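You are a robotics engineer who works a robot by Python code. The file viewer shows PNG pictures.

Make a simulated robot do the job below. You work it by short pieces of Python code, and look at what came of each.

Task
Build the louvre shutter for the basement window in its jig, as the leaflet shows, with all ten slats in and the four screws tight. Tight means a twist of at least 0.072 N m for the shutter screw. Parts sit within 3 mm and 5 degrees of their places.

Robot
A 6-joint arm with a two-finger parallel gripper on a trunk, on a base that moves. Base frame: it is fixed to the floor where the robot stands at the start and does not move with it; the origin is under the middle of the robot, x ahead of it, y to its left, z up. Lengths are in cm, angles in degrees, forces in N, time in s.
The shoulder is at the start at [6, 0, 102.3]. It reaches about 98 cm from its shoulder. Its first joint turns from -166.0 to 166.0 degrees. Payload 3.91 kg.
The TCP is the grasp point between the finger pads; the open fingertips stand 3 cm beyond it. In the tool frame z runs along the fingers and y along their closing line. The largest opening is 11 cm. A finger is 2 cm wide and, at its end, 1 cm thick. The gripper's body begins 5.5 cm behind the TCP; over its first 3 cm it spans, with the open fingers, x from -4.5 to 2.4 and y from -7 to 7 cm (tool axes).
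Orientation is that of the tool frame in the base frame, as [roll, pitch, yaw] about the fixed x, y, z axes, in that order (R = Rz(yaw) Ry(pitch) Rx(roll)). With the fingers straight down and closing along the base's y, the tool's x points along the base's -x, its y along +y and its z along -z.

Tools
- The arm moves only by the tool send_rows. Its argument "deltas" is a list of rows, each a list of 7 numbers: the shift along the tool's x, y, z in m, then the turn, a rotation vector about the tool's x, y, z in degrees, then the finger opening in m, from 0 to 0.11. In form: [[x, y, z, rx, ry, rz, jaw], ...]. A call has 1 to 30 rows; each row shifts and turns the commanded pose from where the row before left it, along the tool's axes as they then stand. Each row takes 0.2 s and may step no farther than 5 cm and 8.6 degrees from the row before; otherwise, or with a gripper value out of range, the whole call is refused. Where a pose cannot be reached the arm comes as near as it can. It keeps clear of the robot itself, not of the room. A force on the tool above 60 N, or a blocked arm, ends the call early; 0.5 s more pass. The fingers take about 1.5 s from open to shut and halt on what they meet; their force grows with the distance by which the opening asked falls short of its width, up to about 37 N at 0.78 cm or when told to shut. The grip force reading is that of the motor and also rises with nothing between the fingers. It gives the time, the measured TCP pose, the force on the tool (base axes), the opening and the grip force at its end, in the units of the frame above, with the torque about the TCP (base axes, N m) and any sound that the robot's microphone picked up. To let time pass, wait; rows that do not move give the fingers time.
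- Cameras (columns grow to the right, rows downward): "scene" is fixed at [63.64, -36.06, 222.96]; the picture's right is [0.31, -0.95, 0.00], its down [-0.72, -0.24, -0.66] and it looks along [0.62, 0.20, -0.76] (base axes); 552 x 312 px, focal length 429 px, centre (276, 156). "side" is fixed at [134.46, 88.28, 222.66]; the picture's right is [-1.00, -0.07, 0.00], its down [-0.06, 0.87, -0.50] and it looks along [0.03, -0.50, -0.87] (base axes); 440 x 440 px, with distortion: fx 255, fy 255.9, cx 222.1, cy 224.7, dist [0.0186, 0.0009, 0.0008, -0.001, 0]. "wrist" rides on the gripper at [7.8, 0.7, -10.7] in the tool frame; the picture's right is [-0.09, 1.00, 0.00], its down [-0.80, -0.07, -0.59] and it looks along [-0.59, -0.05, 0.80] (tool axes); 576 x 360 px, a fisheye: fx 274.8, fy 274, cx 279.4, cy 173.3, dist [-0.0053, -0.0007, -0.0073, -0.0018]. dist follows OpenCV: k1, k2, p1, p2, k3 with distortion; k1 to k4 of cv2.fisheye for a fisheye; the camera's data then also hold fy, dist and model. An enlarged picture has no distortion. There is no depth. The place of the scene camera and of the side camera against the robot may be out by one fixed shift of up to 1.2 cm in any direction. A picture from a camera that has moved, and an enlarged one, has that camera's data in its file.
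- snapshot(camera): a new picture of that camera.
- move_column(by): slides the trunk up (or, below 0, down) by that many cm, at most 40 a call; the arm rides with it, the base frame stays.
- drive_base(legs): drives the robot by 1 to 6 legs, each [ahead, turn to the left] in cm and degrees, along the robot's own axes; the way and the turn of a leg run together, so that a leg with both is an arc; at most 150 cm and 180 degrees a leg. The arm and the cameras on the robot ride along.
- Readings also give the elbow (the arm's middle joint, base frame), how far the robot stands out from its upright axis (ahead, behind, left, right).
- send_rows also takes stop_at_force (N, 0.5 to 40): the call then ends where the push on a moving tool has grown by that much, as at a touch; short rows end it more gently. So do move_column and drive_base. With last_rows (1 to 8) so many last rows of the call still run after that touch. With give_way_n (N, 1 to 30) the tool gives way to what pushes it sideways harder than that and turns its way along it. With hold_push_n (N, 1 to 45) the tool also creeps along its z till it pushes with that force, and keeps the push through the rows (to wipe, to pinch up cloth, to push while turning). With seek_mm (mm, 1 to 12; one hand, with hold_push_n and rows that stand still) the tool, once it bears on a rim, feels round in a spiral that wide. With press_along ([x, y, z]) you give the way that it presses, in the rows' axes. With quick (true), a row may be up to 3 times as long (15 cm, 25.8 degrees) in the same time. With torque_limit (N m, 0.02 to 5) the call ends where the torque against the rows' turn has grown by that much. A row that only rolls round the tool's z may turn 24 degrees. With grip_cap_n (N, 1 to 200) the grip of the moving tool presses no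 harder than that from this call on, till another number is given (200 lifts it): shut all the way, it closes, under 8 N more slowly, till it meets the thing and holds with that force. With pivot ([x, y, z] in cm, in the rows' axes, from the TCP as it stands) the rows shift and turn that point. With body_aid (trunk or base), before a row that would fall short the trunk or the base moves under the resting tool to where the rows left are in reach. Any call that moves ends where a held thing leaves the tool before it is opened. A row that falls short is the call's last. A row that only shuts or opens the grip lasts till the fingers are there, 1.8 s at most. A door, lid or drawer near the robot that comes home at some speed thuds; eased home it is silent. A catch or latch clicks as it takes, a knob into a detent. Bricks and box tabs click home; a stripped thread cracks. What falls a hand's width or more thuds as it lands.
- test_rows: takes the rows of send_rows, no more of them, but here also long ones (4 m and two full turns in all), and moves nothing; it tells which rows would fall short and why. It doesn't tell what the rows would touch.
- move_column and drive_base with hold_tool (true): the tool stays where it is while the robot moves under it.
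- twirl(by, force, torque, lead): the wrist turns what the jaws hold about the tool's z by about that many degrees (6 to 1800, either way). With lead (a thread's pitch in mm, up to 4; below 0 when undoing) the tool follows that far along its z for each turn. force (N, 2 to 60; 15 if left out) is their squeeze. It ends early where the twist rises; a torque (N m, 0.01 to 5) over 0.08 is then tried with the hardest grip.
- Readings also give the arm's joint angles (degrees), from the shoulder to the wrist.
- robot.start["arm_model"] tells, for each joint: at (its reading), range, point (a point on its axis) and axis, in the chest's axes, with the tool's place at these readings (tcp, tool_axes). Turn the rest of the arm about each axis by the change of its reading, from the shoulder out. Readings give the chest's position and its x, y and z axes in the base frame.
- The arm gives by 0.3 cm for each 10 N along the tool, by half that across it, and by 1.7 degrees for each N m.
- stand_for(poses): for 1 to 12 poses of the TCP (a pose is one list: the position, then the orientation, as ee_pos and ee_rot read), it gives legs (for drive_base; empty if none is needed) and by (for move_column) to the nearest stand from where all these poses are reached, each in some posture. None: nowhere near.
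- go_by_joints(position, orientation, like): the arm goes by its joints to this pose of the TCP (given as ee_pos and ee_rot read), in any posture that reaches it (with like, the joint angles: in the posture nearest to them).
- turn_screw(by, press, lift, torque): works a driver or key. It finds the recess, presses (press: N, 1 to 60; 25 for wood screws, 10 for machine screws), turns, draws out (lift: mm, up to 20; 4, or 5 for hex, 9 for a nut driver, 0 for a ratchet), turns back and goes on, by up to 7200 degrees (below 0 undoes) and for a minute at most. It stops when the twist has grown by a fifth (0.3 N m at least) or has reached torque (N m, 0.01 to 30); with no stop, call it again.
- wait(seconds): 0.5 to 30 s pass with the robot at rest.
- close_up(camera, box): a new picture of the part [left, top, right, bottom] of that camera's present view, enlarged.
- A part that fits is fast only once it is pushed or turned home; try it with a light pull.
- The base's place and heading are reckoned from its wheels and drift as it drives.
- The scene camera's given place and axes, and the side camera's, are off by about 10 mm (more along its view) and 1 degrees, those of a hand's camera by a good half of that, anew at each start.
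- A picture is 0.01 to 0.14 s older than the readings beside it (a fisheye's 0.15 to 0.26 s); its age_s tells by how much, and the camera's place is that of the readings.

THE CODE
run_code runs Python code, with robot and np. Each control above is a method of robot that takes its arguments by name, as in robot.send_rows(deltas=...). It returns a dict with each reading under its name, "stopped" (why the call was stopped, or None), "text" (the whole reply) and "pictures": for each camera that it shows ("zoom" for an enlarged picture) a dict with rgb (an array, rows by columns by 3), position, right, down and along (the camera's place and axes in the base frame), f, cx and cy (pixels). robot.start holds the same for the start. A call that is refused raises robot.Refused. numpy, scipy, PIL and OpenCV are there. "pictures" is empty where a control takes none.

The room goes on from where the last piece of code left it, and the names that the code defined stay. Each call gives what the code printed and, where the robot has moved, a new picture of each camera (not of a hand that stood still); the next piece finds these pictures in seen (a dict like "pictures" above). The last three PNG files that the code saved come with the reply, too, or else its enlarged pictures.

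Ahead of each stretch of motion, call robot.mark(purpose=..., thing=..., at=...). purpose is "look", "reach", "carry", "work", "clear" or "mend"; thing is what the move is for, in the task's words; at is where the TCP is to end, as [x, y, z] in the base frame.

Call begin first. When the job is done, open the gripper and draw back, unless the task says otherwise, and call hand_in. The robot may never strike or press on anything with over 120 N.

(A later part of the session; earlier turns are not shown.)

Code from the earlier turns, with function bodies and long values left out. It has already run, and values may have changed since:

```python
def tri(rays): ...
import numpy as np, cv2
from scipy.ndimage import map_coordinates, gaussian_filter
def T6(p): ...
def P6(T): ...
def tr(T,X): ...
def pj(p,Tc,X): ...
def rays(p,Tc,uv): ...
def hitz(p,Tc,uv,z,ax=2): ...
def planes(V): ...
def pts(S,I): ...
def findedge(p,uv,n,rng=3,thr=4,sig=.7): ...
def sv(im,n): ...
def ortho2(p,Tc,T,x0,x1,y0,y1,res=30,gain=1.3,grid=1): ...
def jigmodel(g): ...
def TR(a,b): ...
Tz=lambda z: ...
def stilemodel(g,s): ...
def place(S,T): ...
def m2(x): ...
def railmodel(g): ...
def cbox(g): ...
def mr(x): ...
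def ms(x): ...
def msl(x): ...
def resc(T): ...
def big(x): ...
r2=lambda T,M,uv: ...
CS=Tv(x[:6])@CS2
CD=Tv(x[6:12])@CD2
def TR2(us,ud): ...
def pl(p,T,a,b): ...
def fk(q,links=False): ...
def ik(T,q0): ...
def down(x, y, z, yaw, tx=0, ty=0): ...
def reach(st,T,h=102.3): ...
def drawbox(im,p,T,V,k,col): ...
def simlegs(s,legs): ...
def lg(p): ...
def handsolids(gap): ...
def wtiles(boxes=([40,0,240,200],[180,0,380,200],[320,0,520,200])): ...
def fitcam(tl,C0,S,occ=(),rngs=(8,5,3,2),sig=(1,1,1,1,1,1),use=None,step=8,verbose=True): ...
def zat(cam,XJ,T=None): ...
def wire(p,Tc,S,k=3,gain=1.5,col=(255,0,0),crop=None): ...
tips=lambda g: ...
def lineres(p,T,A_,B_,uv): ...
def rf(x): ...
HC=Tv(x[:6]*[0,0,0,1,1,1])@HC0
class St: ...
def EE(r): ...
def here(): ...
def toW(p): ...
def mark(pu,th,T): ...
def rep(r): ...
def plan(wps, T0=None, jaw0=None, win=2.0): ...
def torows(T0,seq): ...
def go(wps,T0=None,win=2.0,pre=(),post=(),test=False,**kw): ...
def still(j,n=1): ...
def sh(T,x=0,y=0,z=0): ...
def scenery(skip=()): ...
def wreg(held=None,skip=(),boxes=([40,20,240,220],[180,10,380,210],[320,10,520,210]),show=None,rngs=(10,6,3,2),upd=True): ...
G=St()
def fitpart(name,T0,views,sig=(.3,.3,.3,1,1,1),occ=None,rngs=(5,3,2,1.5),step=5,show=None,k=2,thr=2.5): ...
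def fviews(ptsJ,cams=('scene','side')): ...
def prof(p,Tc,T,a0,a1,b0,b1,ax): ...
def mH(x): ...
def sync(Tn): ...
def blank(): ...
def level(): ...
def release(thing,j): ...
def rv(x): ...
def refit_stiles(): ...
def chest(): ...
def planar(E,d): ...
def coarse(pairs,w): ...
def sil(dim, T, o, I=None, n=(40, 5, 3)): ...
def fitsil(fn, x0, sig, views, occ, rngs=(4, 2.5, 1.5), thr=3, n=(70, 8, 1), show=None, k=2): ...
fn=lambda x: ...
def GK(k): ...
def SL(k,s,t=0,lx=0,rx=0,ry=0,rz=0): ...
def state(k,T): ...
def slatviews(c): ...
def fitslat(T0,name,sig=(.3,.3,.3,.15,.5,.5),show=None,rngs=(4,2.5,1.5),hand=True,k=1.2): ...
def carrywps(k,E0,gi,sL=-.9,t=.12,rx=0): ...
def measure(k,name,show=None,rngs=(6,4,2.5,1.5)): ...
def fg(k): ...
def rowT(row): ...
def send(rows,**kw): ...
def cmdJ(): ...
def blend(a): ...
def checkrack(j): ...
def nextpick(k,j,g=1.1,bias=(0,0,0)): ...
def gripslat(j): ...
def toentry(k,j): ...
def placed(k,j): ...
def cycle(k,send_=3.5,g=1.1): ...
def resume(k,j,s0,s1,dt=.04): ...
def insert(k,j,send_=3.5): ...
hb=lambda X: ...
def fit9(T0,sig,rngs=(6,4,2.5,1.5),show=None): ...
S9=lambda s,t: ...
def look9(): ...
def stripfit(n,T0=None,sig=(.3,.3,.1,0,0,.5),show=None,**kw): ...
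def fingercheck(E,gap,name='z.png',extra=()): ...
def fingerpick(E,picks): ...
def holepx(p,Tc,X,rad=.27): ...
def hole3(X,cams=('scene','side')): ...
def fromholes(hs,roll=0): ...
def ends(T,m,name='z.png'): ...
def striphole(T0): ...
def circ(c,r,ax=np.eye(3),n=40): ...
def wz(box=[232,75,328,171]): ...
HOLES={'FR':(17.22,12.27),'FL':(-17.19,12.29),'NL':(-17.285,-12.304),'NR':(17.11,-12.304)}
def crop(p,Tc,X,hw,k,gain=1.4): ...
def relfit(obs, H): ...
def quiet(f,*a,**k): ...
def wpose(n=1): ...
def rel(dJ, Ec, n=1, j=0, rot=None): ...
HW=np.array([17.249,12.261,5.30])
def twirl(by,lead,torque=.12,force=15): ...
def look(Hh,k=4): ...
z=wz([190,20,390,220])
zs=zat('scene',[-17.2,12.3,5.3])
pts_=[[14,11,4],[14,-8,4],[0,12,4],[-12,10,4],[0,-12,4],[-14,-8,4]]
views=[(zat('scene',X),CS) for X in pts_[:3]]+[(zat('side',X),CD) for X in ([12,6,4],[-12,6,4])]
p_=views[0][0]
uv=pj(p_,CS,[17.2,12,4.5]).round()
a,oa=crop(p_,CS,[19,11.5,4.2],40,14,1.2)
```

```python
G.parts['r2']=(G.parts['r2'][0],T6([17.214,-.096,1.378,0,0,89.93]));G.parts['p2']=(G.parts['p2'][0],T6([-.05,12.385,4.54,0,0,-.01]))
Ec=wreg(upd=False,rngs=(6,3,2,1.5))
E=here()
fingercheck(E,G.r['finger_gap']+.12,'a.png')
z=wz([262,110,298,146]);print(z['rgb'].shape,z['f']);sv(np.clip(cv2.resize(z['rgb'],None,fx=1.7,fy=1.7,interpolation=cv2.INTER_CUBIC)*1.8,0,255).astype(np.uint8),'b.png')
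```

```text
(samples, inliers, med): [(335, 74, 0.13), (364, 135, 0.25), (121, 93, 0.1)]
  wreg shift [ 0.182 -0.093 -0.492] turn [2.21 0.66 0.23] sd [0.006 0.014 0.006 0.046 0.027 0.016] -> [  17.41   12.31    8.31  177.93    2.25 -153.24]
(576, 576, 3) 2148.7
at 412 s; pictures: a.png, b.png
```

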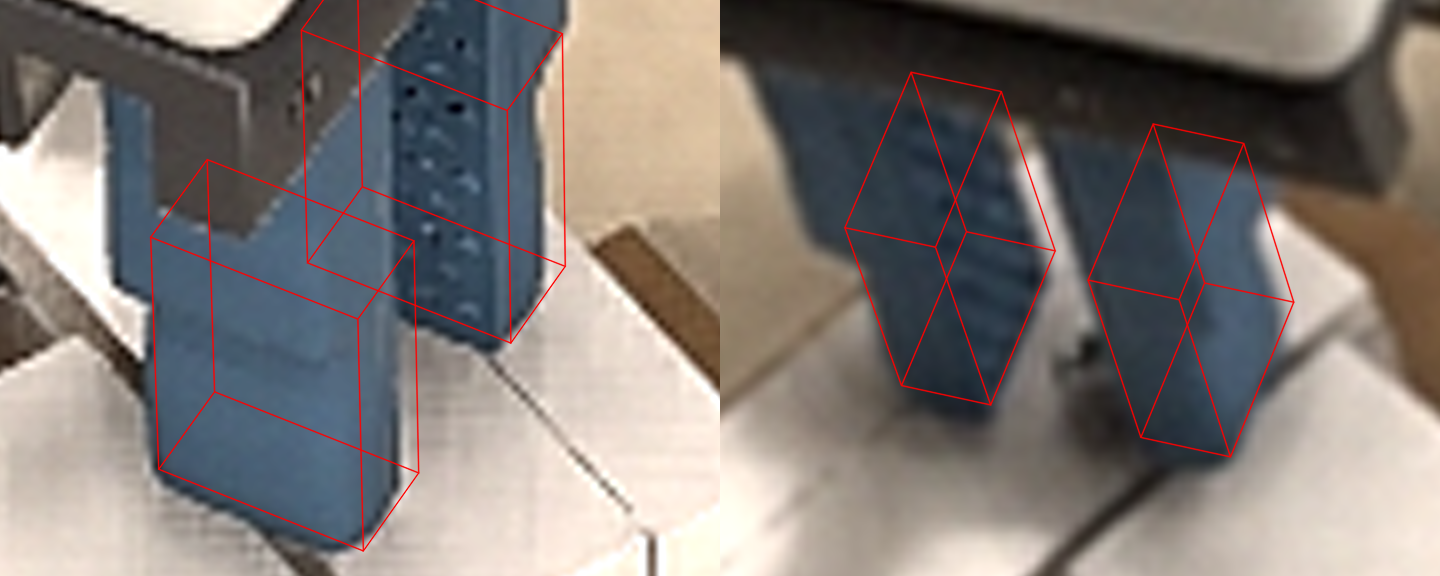

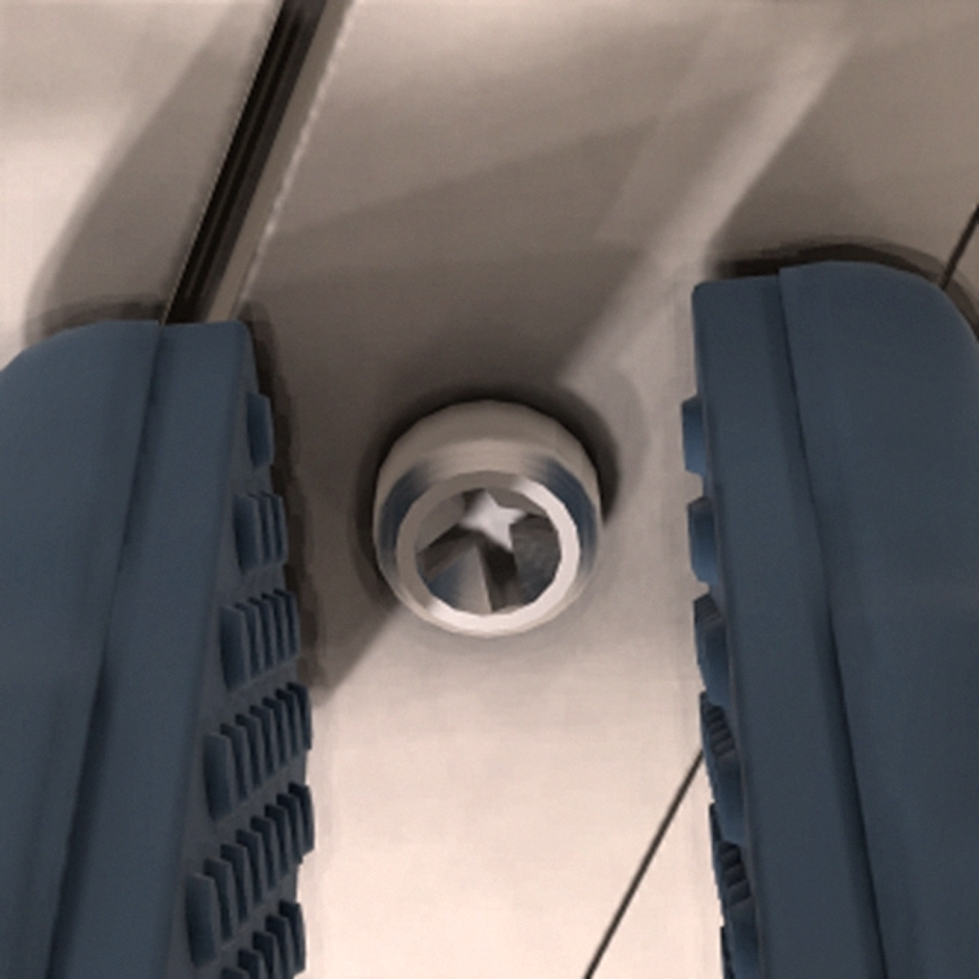

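```python
E=here();C=E@HC
z=wz([190,20,390,220]);z2=wz([232,70,328,166])
im=ortho2(z,C,T6([0,0,5.30,0,0,0]),13,21,8.5,16,res=120,gain=1.5,grid=.5);sv(im,'a.png')
for h in(5.67,6.03): print(h,hitz(z2,C,np.array([287,385.25]),h).round(3))
print(C[:3,3])
```

```text
5.67 [17.506 12.492  5.67 ]
6.03 [17.315 12.418  6.03 ]
[10.664  9.824 18.532]
at 412 s; pictures: a.png
```

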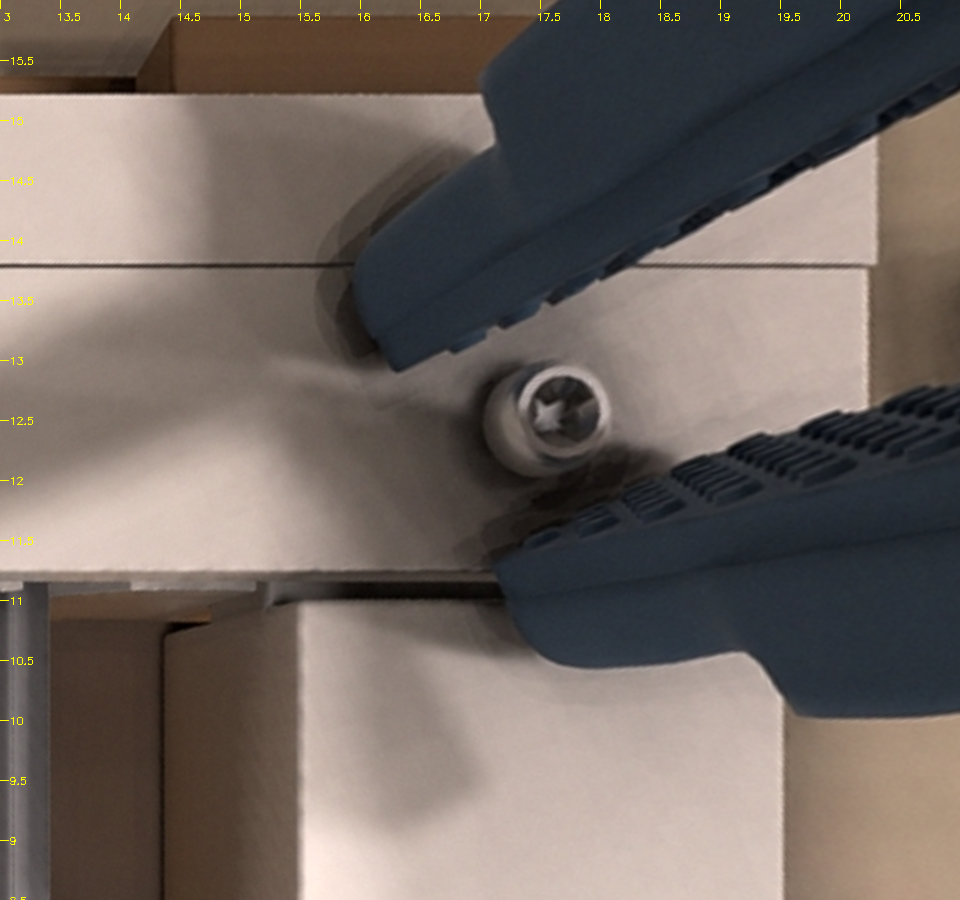

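```python
zA,CA=z,C.copy();zA2=z2
Tg=down(17.19,12.39,8.72,-90)
r=go([(Tg,1.7,1,8)],win=1)
E=here();C=E@HC
z=wz([190,20,390,220]);z2=look(HW)
im=ortho2(z,C,T6([0,0,5.30,0,0,0]),13,21,8.5,16,res=120,gain=1.5,grid=.5);sv(im,'c.png')
```

```text
t 414.2 J [ 17.2   12.38   8.79 179.76   0.1  -89.9 ] F [-0.5 -0.1  0.8] M [-0.02  0.01 -0.01] gap 1.67 0.0 q [1, 34, 0, 98, 0, 47, -2] cz 102.36 {}
   reading-cmd (tool) [ 0.01 -0.01 -0.07 -0.24 -0.1  -0.1 ]
at 414 s; pictures: scene, wrist, side, b.png, a.png, c.png
```

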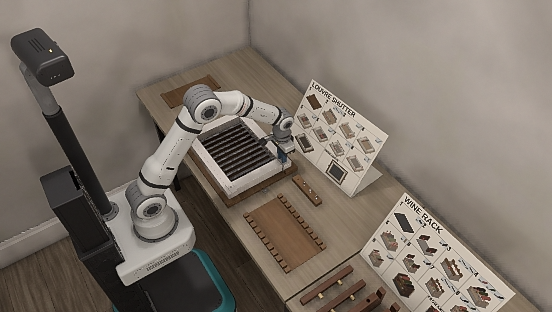

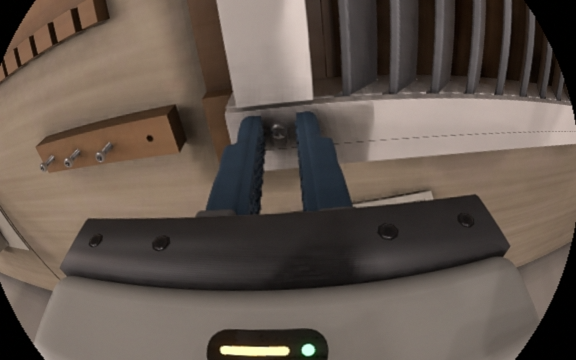

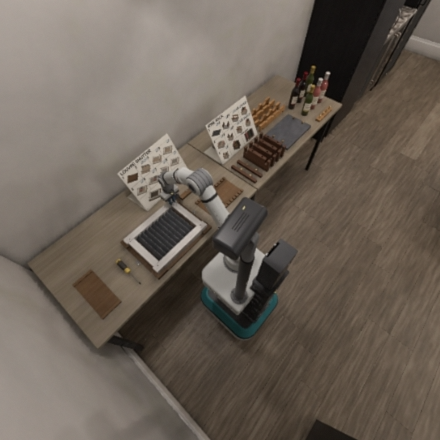

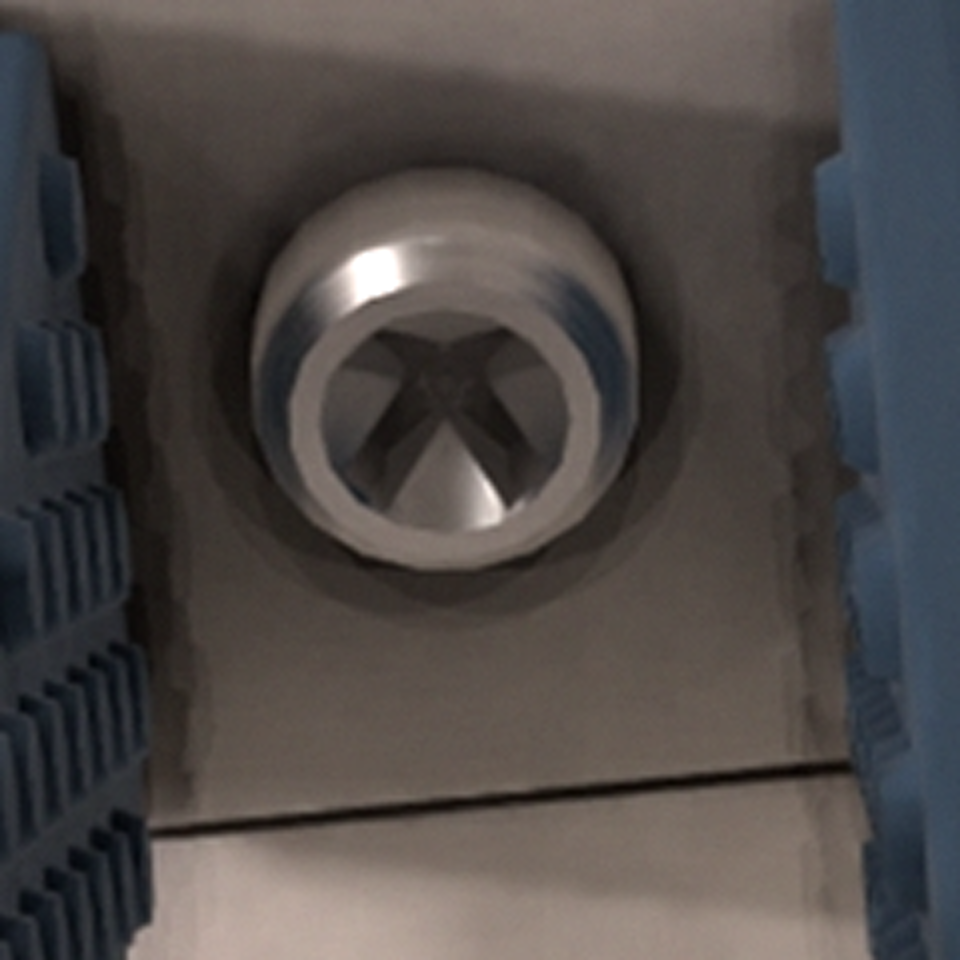

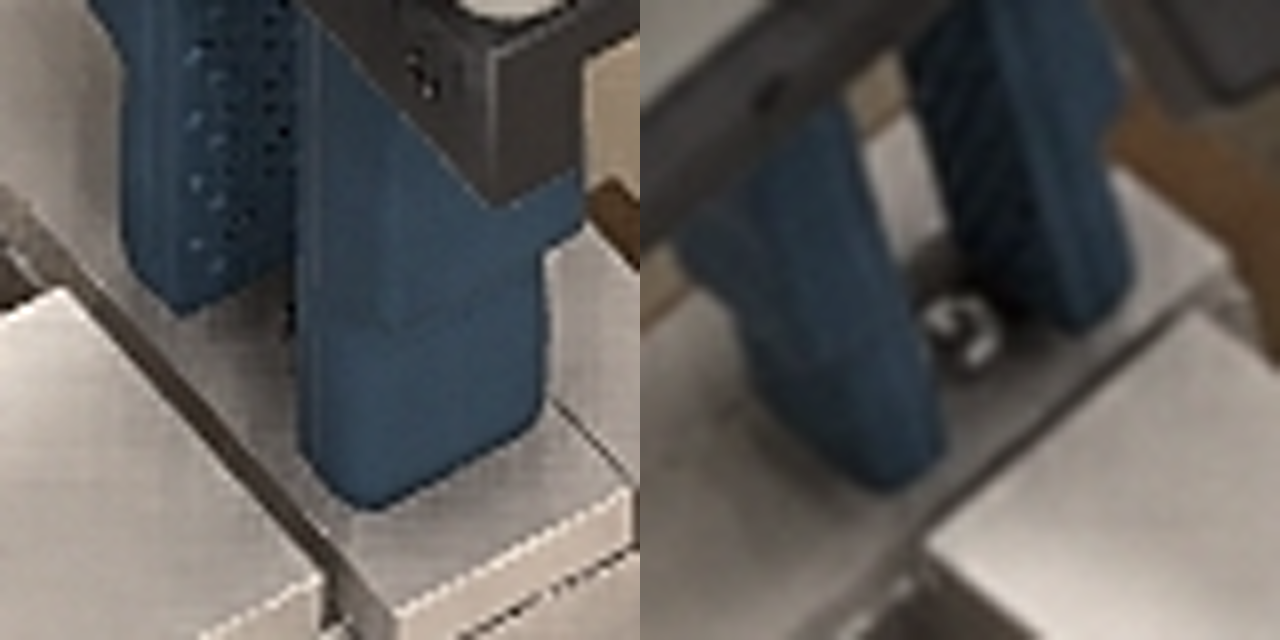

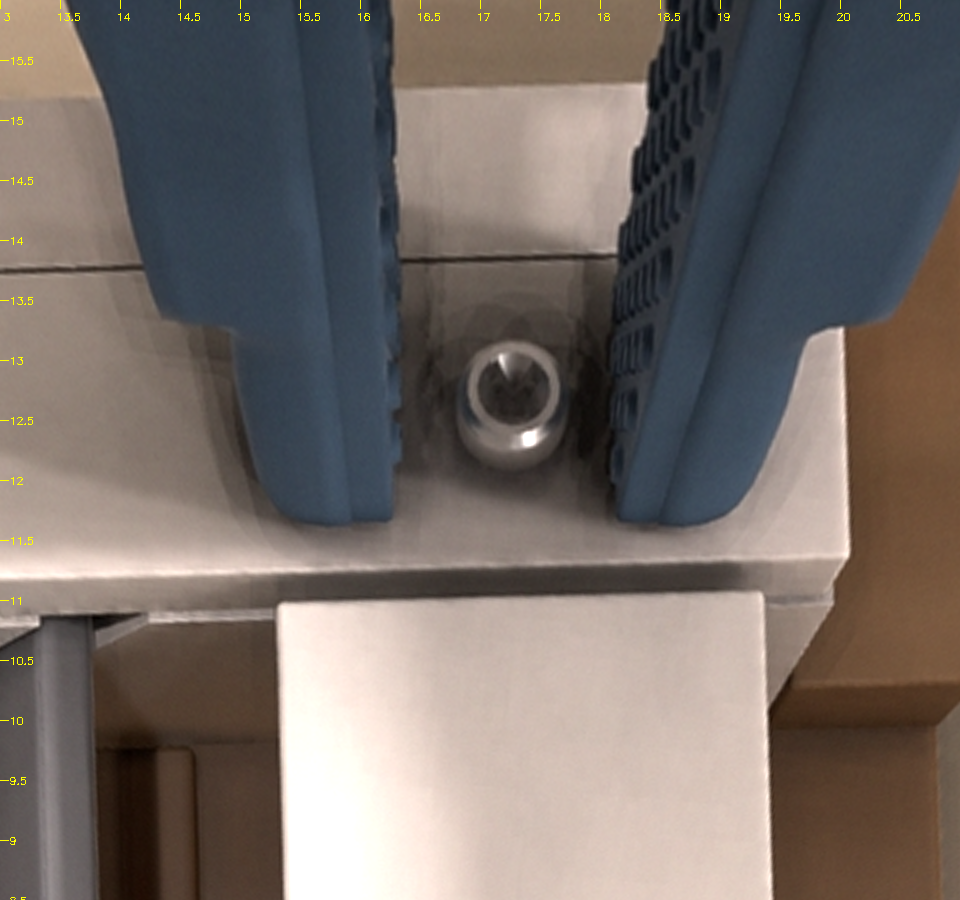

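```python
r=twirl(720,.2)
print({k:v for k,v in r.items() if k in('stopped',)})
z2=look(HW)
```

```text
t: 446.7
ee_pos: [178.62, -2.09, 90.48]
ee_rot: [-179.7, -0.3, 160.8]
contact_force: [-0.3, 0.2, 0.7]
mean force: [-0.12, -0.11, 0.5]
wrist_torque: [0.02, -0.05, -0.03]
finger_gap: 1.45
finger_force: 0.1
joint angles: [1.1, 34.8, 0.0, 97.5, -0.5, 47.8, -17.5]
elbow: [154.69, 16.01, 132.81]
trunk travel left (down, up): [-44.8, 16.2]
robot x, y, heading: [129.31, 34.97, -35.9]
stands out: [66.6, 26.0, 26.3, 26.3]
chest position: [129.23, 34.99, 102.36]
chest axes: [[0.8096, -0.587, -0.0002], [0.587, 0.8096, 0.0], [0.0001, -0.0001, 1.0]]
fingers rolled: 153.0
strokes: 5
stopped: the twist at the wrist rose to the torque asked for
J [  17.24   12.38    8.74 -179.92   -0.55  -74.  ]
{'stopped': 'the twist at the wrist rose to the torque asked for'}
at 447 s; pictures: scene, wrist, side, b.png, a.png
```

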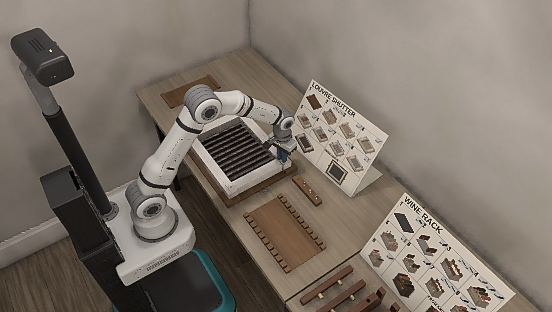

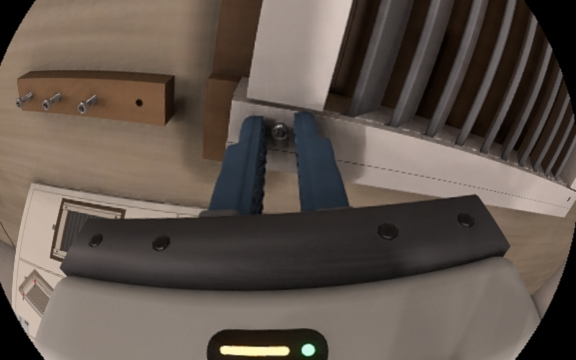

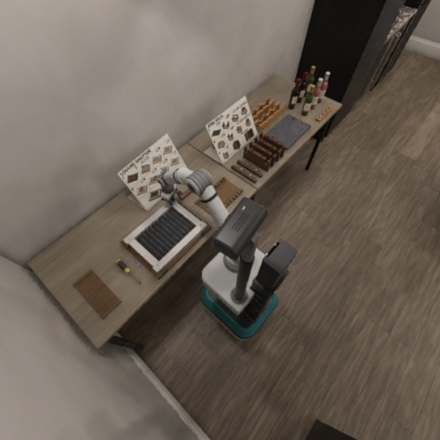

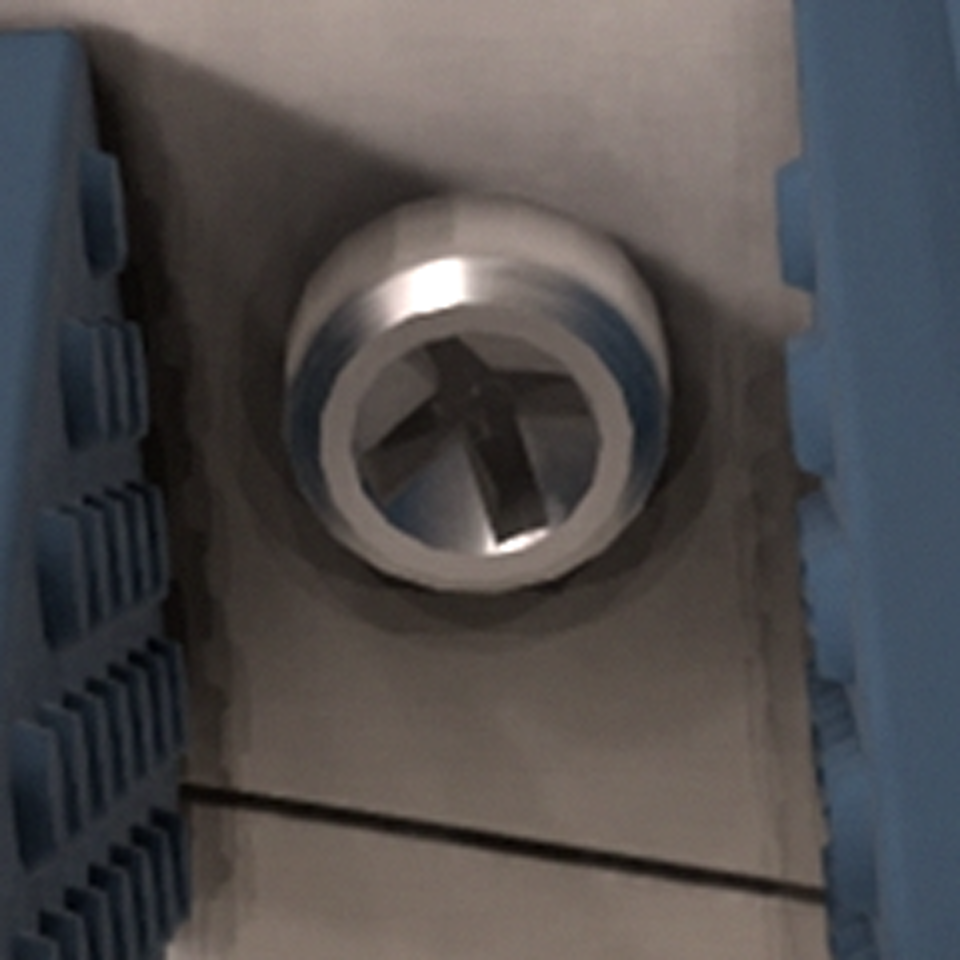

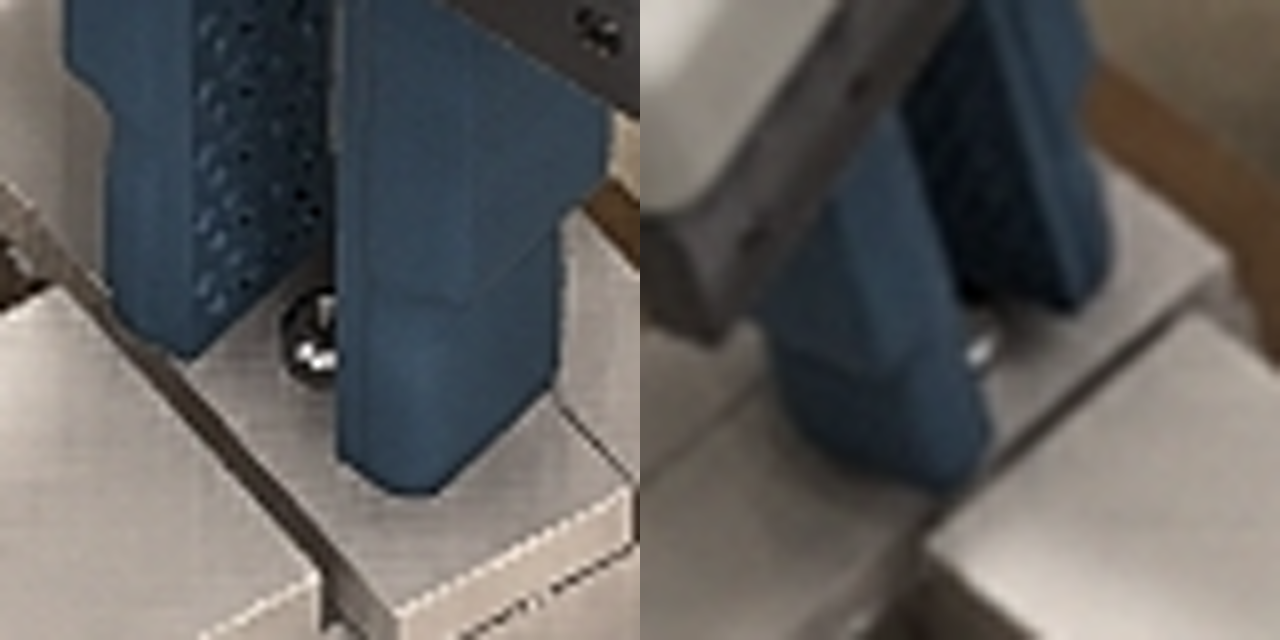

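```python
from scipy.optimize import minimize
def headfit(z,X0,span=.35,zs=None,show=None,Tc=None):
    # centre of the head's top face in the tool frame, from its two rings; X0 guess (tool frame)
    Tc=HC if Tc is None else Tc
    g=gaussian_filter(np.sqrt(z['rgb'].astype(np.float32).mean(2)),1.0);gy,gx=np.gradient(g)
    a=np.linspace(0,2*np.pi,72,endpoint=False);U=np.stack([np.cos(a),np.sin(a),0*a],1)
    def score(X):
        s=0
        for r_,w in((.3566,1),(.279,1)):
            uv=pj(z,Tc,X+r_*U);n=pj(z,Tc,X+(r_+.01)*U)-uv;n/=np.linalg.norm(n,axis=1,keepdims=True);c=[uv[:,1]-.5,uv[:,0]-.5]
            d=abs(map_coordinates(gx,c,order=1)*n[:,0]+map_coordinates(gy,c,order=1)*n[:,1]);s+=w*np.sqrt(np.minimum(d,.6)).mean()
        return s
    X0=np.array(X0,float);o=Tc[:3,3]
    best=max(((score(X0+[dx,dy,0]),dx,dy) for dx in np.arange(-span,span+.001,.02) for dy in np.arange(-span,span+.001,.02)))
    X=X0+[best[1],best[2],0]
    f=lambda p:o+(X+[p[0],p[1],0]-o)*(1+p[2]/12)
    s=max((minimize(lambda p:-score(f(p)),[0,0,d0],method='Nelder-Mead',options=dict(xatol=1e-3,fatol=1e-5,initial_simplex=np.array([0,0,d0])+np.r_[[[0,0,0]],np.diag([.01,.01,.15])])) for d0 in(-.3,0,.3)),key=lambda s:-s.fun)
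    Xf=f(s.x);Xz=o+(Xf-o)*(X0[2]-o[2])/(Xf[2]-o[2])
    print('   head (tool): by size',Xf.round(3),' at given z',Xz.round(3),'score',round(-s.fun,2))
    if show:
        uv=pj(z,Tc,Xf).round().astype(int);x0,y0=max(uv[0]-110,0),max(uv[1]-170,0);k=3
        im=cv2.resize(np.clip(z['rgb'][y0:y0+260,x0:x0+220]*1.6,0,255).astype(np.uint8),None,fx=k,fy=k,interpolation=cv2.INTER_CUBIC)
        for r_ in(.3566,.279):
            for q in pj(z,Tc,Xf+r_*U[::3]): cv2.circle(im,(int((q[0]-x0)*k),int((q[1]-y0)*k)),1,(255,0,0),-1)
        sv(im,show)
    return Xf,Xz
for zz_ in(z2,zA2): headfit(zz_,[0,0,2.65],show='b.png')
headfit(z2,[0,0,2.65],show='a.png')
```

```text
head (tool): by size [0.191 0.024 2.29 ]  at given z [-0.     0.007  2.65 ] score 1.34
   head (tool): by size [ 0.009 -0.015  2.763]  at given z [ 0.069 -0.009  2.65 ] score 1.31
   head (tool): by size [0.191 0.024 2.29 ]  at given z [-0.     0.007  2.65 ] score 1.34
at 447 s; pictures: b.png, a.png
```

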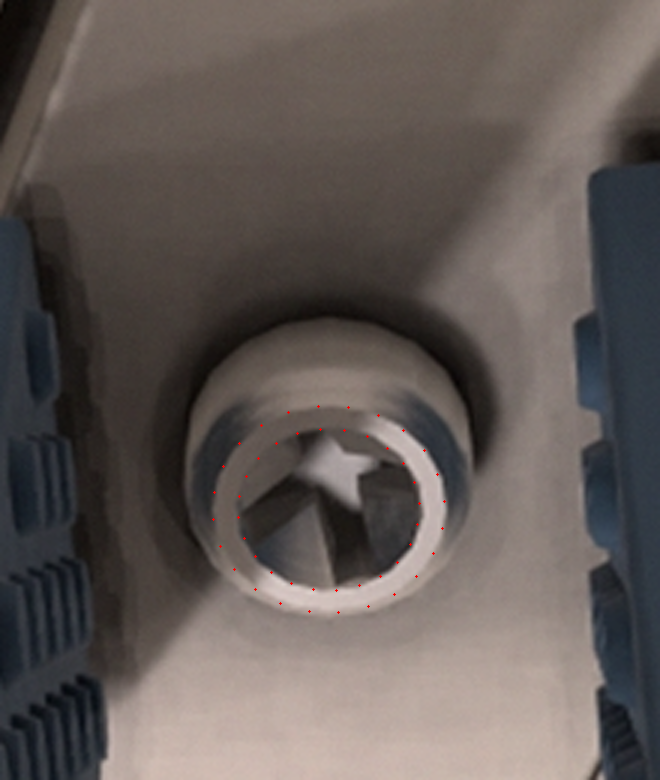

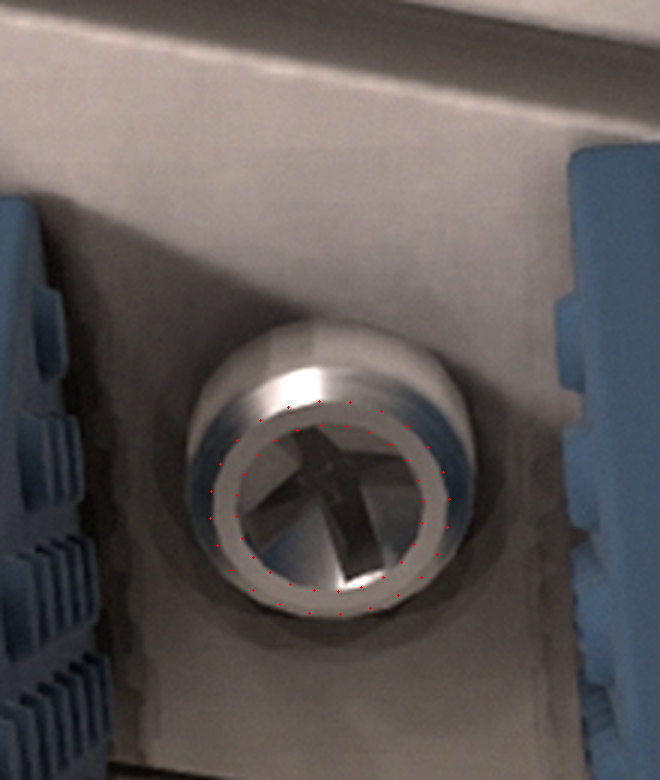

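```python
mark('clear','screw',sh(here(),z=1.5))
def toscrew(x,first):
    Th=down(x,13.5,7.5,-90);mark('reach','screw',sh(Th,z=-1.3))
    return go(first+[(down(x-1.2,13.4,9.6,-90),2.2,3.2),(Th,2.2,1.3)])
c=cmdJ()
r=toscrew(31.0,[(sh(c,z=1.7),2.0,1.0)])
Ew=wreg(upd=False,rngs=(8,4,2,1.5))
z=wz([232,50,328,146]);zt=Ew[2,3]-3.7
Xf,Xz=headfit(z,[0,0,zt],show='b.png');print(tr(Ew,Xz).round(3))
zs=zat('scene',HW);a,oa=crop(zs,CS,HW+[0,0,.3],25,14,1.2);zd=zat('side',HW);b,ob=crop(zd,CD,HW+[0,0,.3],14,25,1.2);sv(np.hstack([a,b]),'a.png');print(oa,ob)
```

```text
t 449.2 J [ 31.07  13.54   7.33 179.96   0.3  -89.6 ] F [ 0.6 -0.1 -0.4] M [ 0.04 -0.02 -0.03] gap 2.12 0.0 q [15, 39, 0, 91, 0, 49, -16] cz 102.36 {}
   reading-cmd (tool) [-0.04 -0.07  0.17 -0.04 -0.3  -0.4 ]
  (samples, inliers, med): [(60, 57, 0.07), (148, 136, 0.12), (489, 373, 0.21)]
  wreg shift [-0.058 -0.173 -0.064] turn [ 0.1   0.12 -0.03] sd [0.009 0.008 0.006 0.031 0.026 0.01 ] -> [ 31.01  13.37   7.27 179.83   0.41 -89.63]
   head (tool): by size [0.117 0.003 3.087]  at given z [-0.126 -0.02   3.568] score 1.16
[31.023 13.524  3.701]
(251, 129) (205, 205)
at 449 s; pictures: scene, wrist, side, b.png, a.png
```

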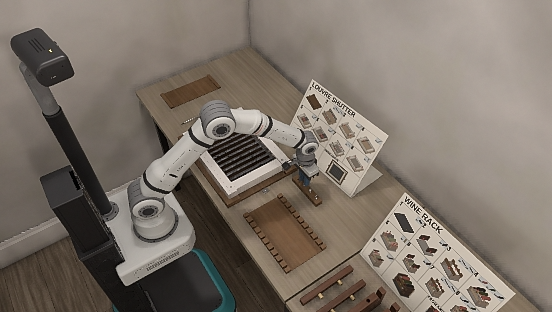

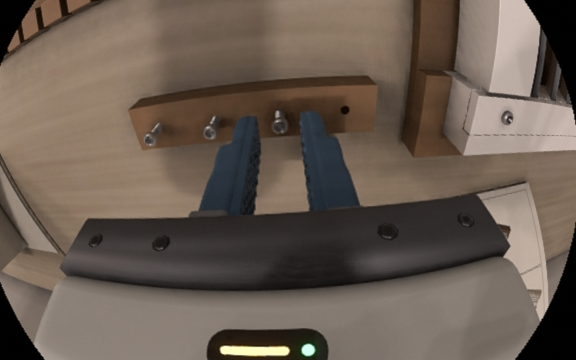

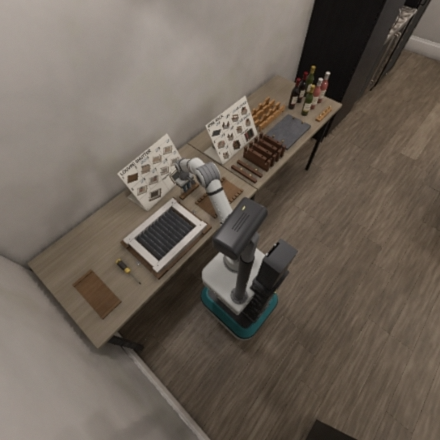

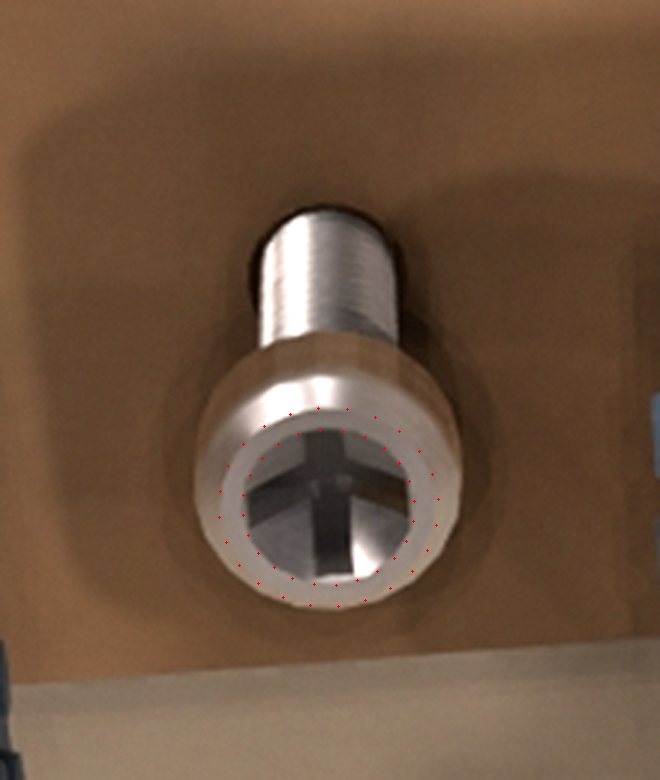

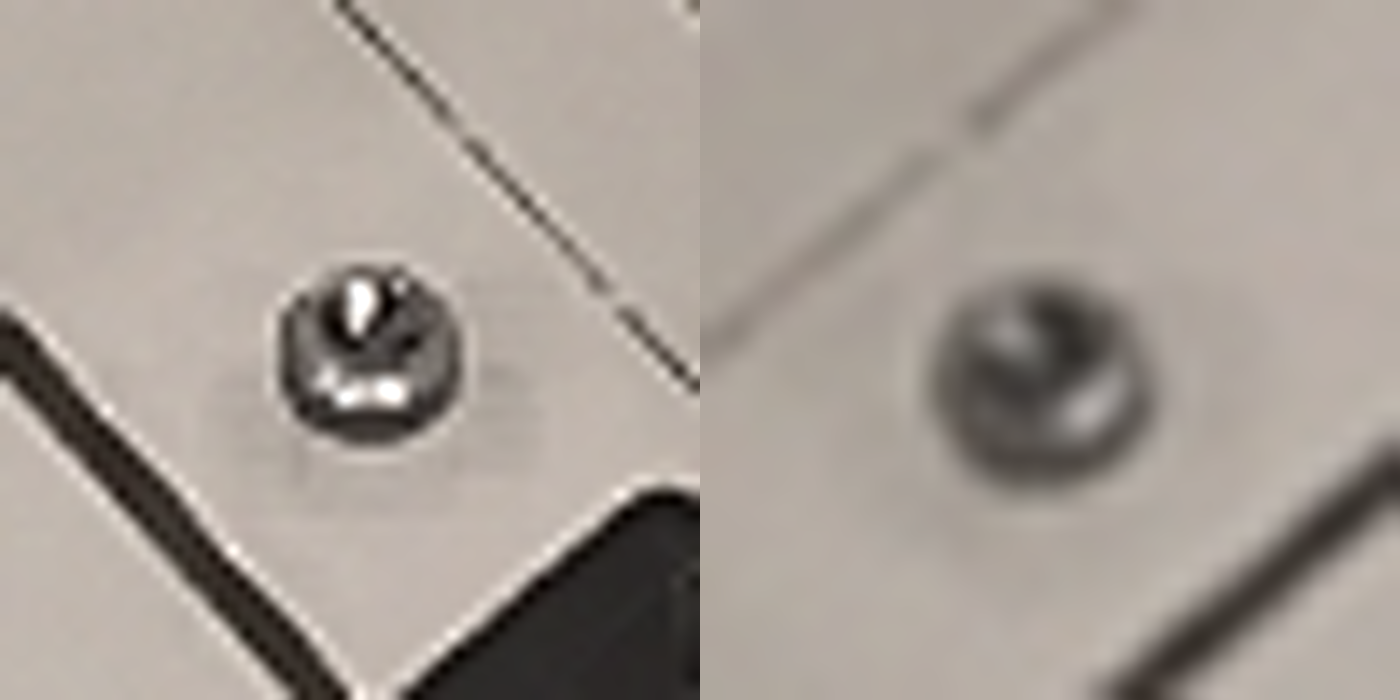

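```python
P_,e=tri([(CS[:3,3],rays(zs,CS,np.array([370,353])/14+oa)),(CD[:3,3],rays(zd,CD,np.array([342,383])/25+ob))]);print('head 1 centre',P_.round(3),np.round(e,3))
r=send(rel([.02,.10,-1.12],Ew,2,1.8))
Ew=wreg(upd=False,rngs=(8,4,2,1.5))
z=wz([232,70,328,166]);zt=Ew[2,3]-3.7
Xf,Xz=headfit(z,[0,0,zt],show='b.png');print(tr(Ew,Xz).round(3))
```

```text
head 1 centre [17.182 12.376  5.473] [0.008 0.008]
t 450.0 J [ 31.1   13.55   6.37 179.96   0.2  -89.6 ] F [-0.4 -0.  -0.6] M [-0.02 -0.01 -0.02] gap 1.82 0.0 q [15, 40, 0, 91, 0, 48, -16] cz 102.36 {}
   reading-cmd (tool) [ 0.04 -0.08  0.01 -0.04 -0.2  -0.4 ]
  (samples, inliers, med): [(64, 64, 0.06), (150, 149, 0.12), (476, 347, 0.23)]
  wreg shift [-0.096 -0.088 -0.196] turn [ 0.22  0.04 -0.05] sd [0.009 0.007 0.005 0.028 0.028 0.01 ] -> [ 31.    13.46   6.18 179.91   0.42 -89.65]
   head (tool): by size [0.221 0.018 1.982]  at given z [-0.048 -0.007  2.476] score 1.33
[31.007 13.527  3.7  ]
at 450 s; pictures: scene, wrist, side, b.png
```

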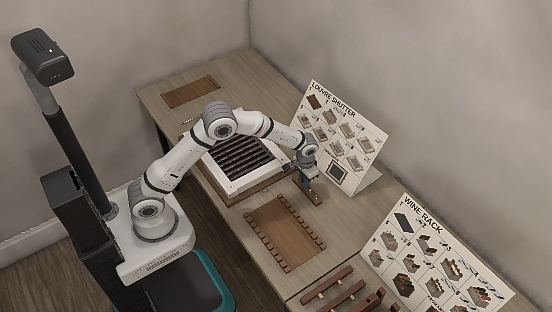

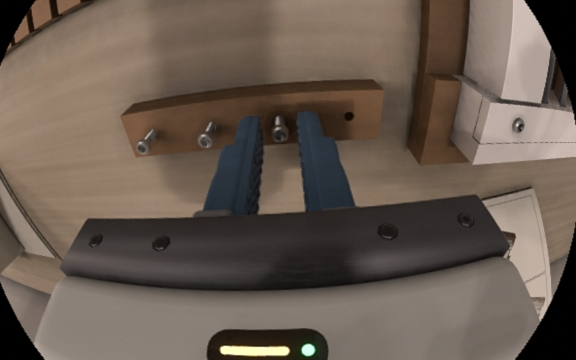

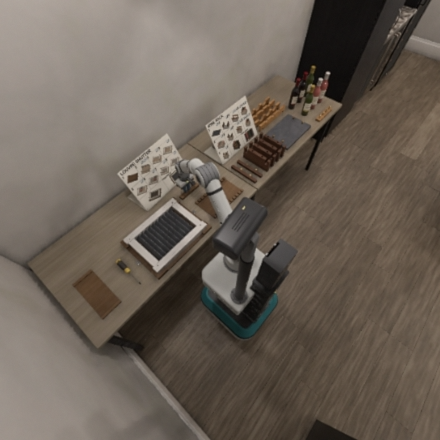

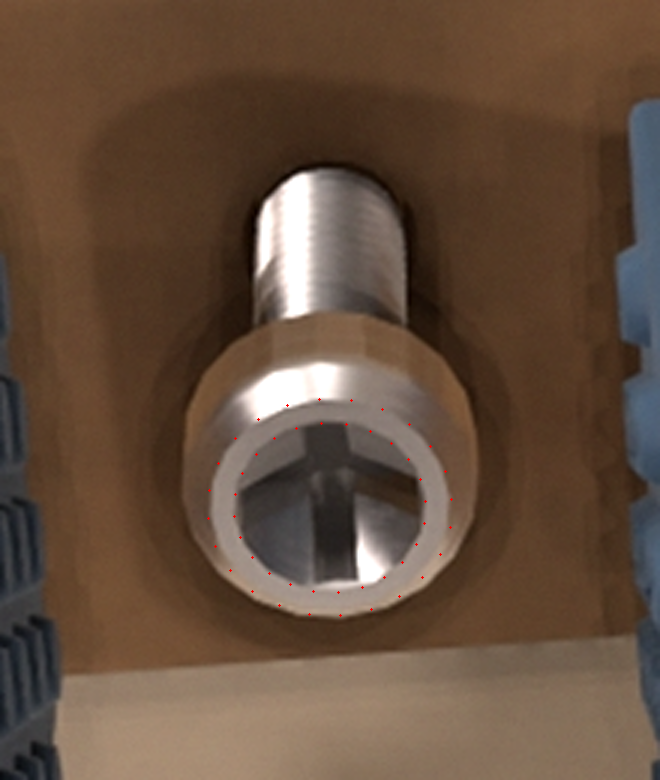

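```python
HH={}
for k in('FL','NL','NR'):
    print(k);HH[k]=hole3([*HOLES[k],5.3]);hole3([*HOLES[k],5.3],('side',))
r=send(still(0))
def carry(Hh,zh=12.05):
    c=P6(cmdJ());d=np.array(Hh[:2])-c[:2];u=d/np.linalg.norm(d)
    mark('carry','screw',down(Hh[0],Hh[1],8.6,-90))
    return go([(sh(cmdJ(),z=3.4),0,1.2),(down(*(c[:2]+2*u),13.3,-90),0,2.4),(down(*(Hh[:2]-1.5*u),13.3,-90),0,3.8),(down(Hh[0],Hh[1],zh,-90),0,1.2)])
if .7<r['finger_gap']<.95:
    r=carry(np.array([-17.25,12.385]),12.3)
    z=wz([232,70,328,166]);sv(cv2.resize(np.clip(z['rgb'][150:450,190:380]*1.5,0,255).astype(np.uint8),None,fx=4,fy=4,interpolation=cv2.INTER_CUBIC),'b.png')
    Hh=np.array([-17.25,12.385,5.3])
    zs=zat('scene',Hh);a,oa=crop(zs,CS,Hh+[0,0,.7],30,12,1.2);zd=zat('side',Hh);b,ob=crop(zd,CD,Hh+[0,0,.7],20,18,1.2);sv(np.hstack([a,b]),'a.png');print(oa,ob)
```

```text
FL
   hole [-17.381  12.253   6.171] miss 0.35 contrast 120
   hole [-17.266  12.396   5.3  ] miss 0 contrast 119
NL
   hole [-17.285 -12.231   5.258] miss 0.048 contrast 137
   hole [-17.286 -12.302   5.3  ] miss 0 contrast 137
NR
   hole [ 17.11  -12.309   5.309] miss 0.003 contrast 141
   hole [ 17.114 -12.302   5.3  ] miss 0 contrast 141
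t 450.5 J [ 31.1   13.57   6.34 179.96   0.2  -89.6 ] F [-0.   0.4  0.1] M [ 0.01 -0.01 -0.02] gap 0.81 36.5 q [15, 40, 0, 91, 0, 48, -16] cz 102.36 {'mean force': [0.34, 0.3, 0.44]}
   reading-cmd (tool) [ 0.02 -0.07  0.04 -0.04 -0.2  -0.4 ]
t 454.9 J [-17.35  12.7   12.2  179.86  -0.2  -90.2 ] F [-0.2 -0.  -0.7] M [-0.01 -0.02 -0.01] gap 0.8 37.0 q [-31, 44, 0, 74, 0, 62, 31] cz 102.36 {}
   reading-cmd (tool) [ 0.07  0.02  0.11 -0.18 -0.01 -0.2 ]
(246, 117) (196, 195)
at 455 s; pictures: scene, wrist, side, b.png, a.png
```

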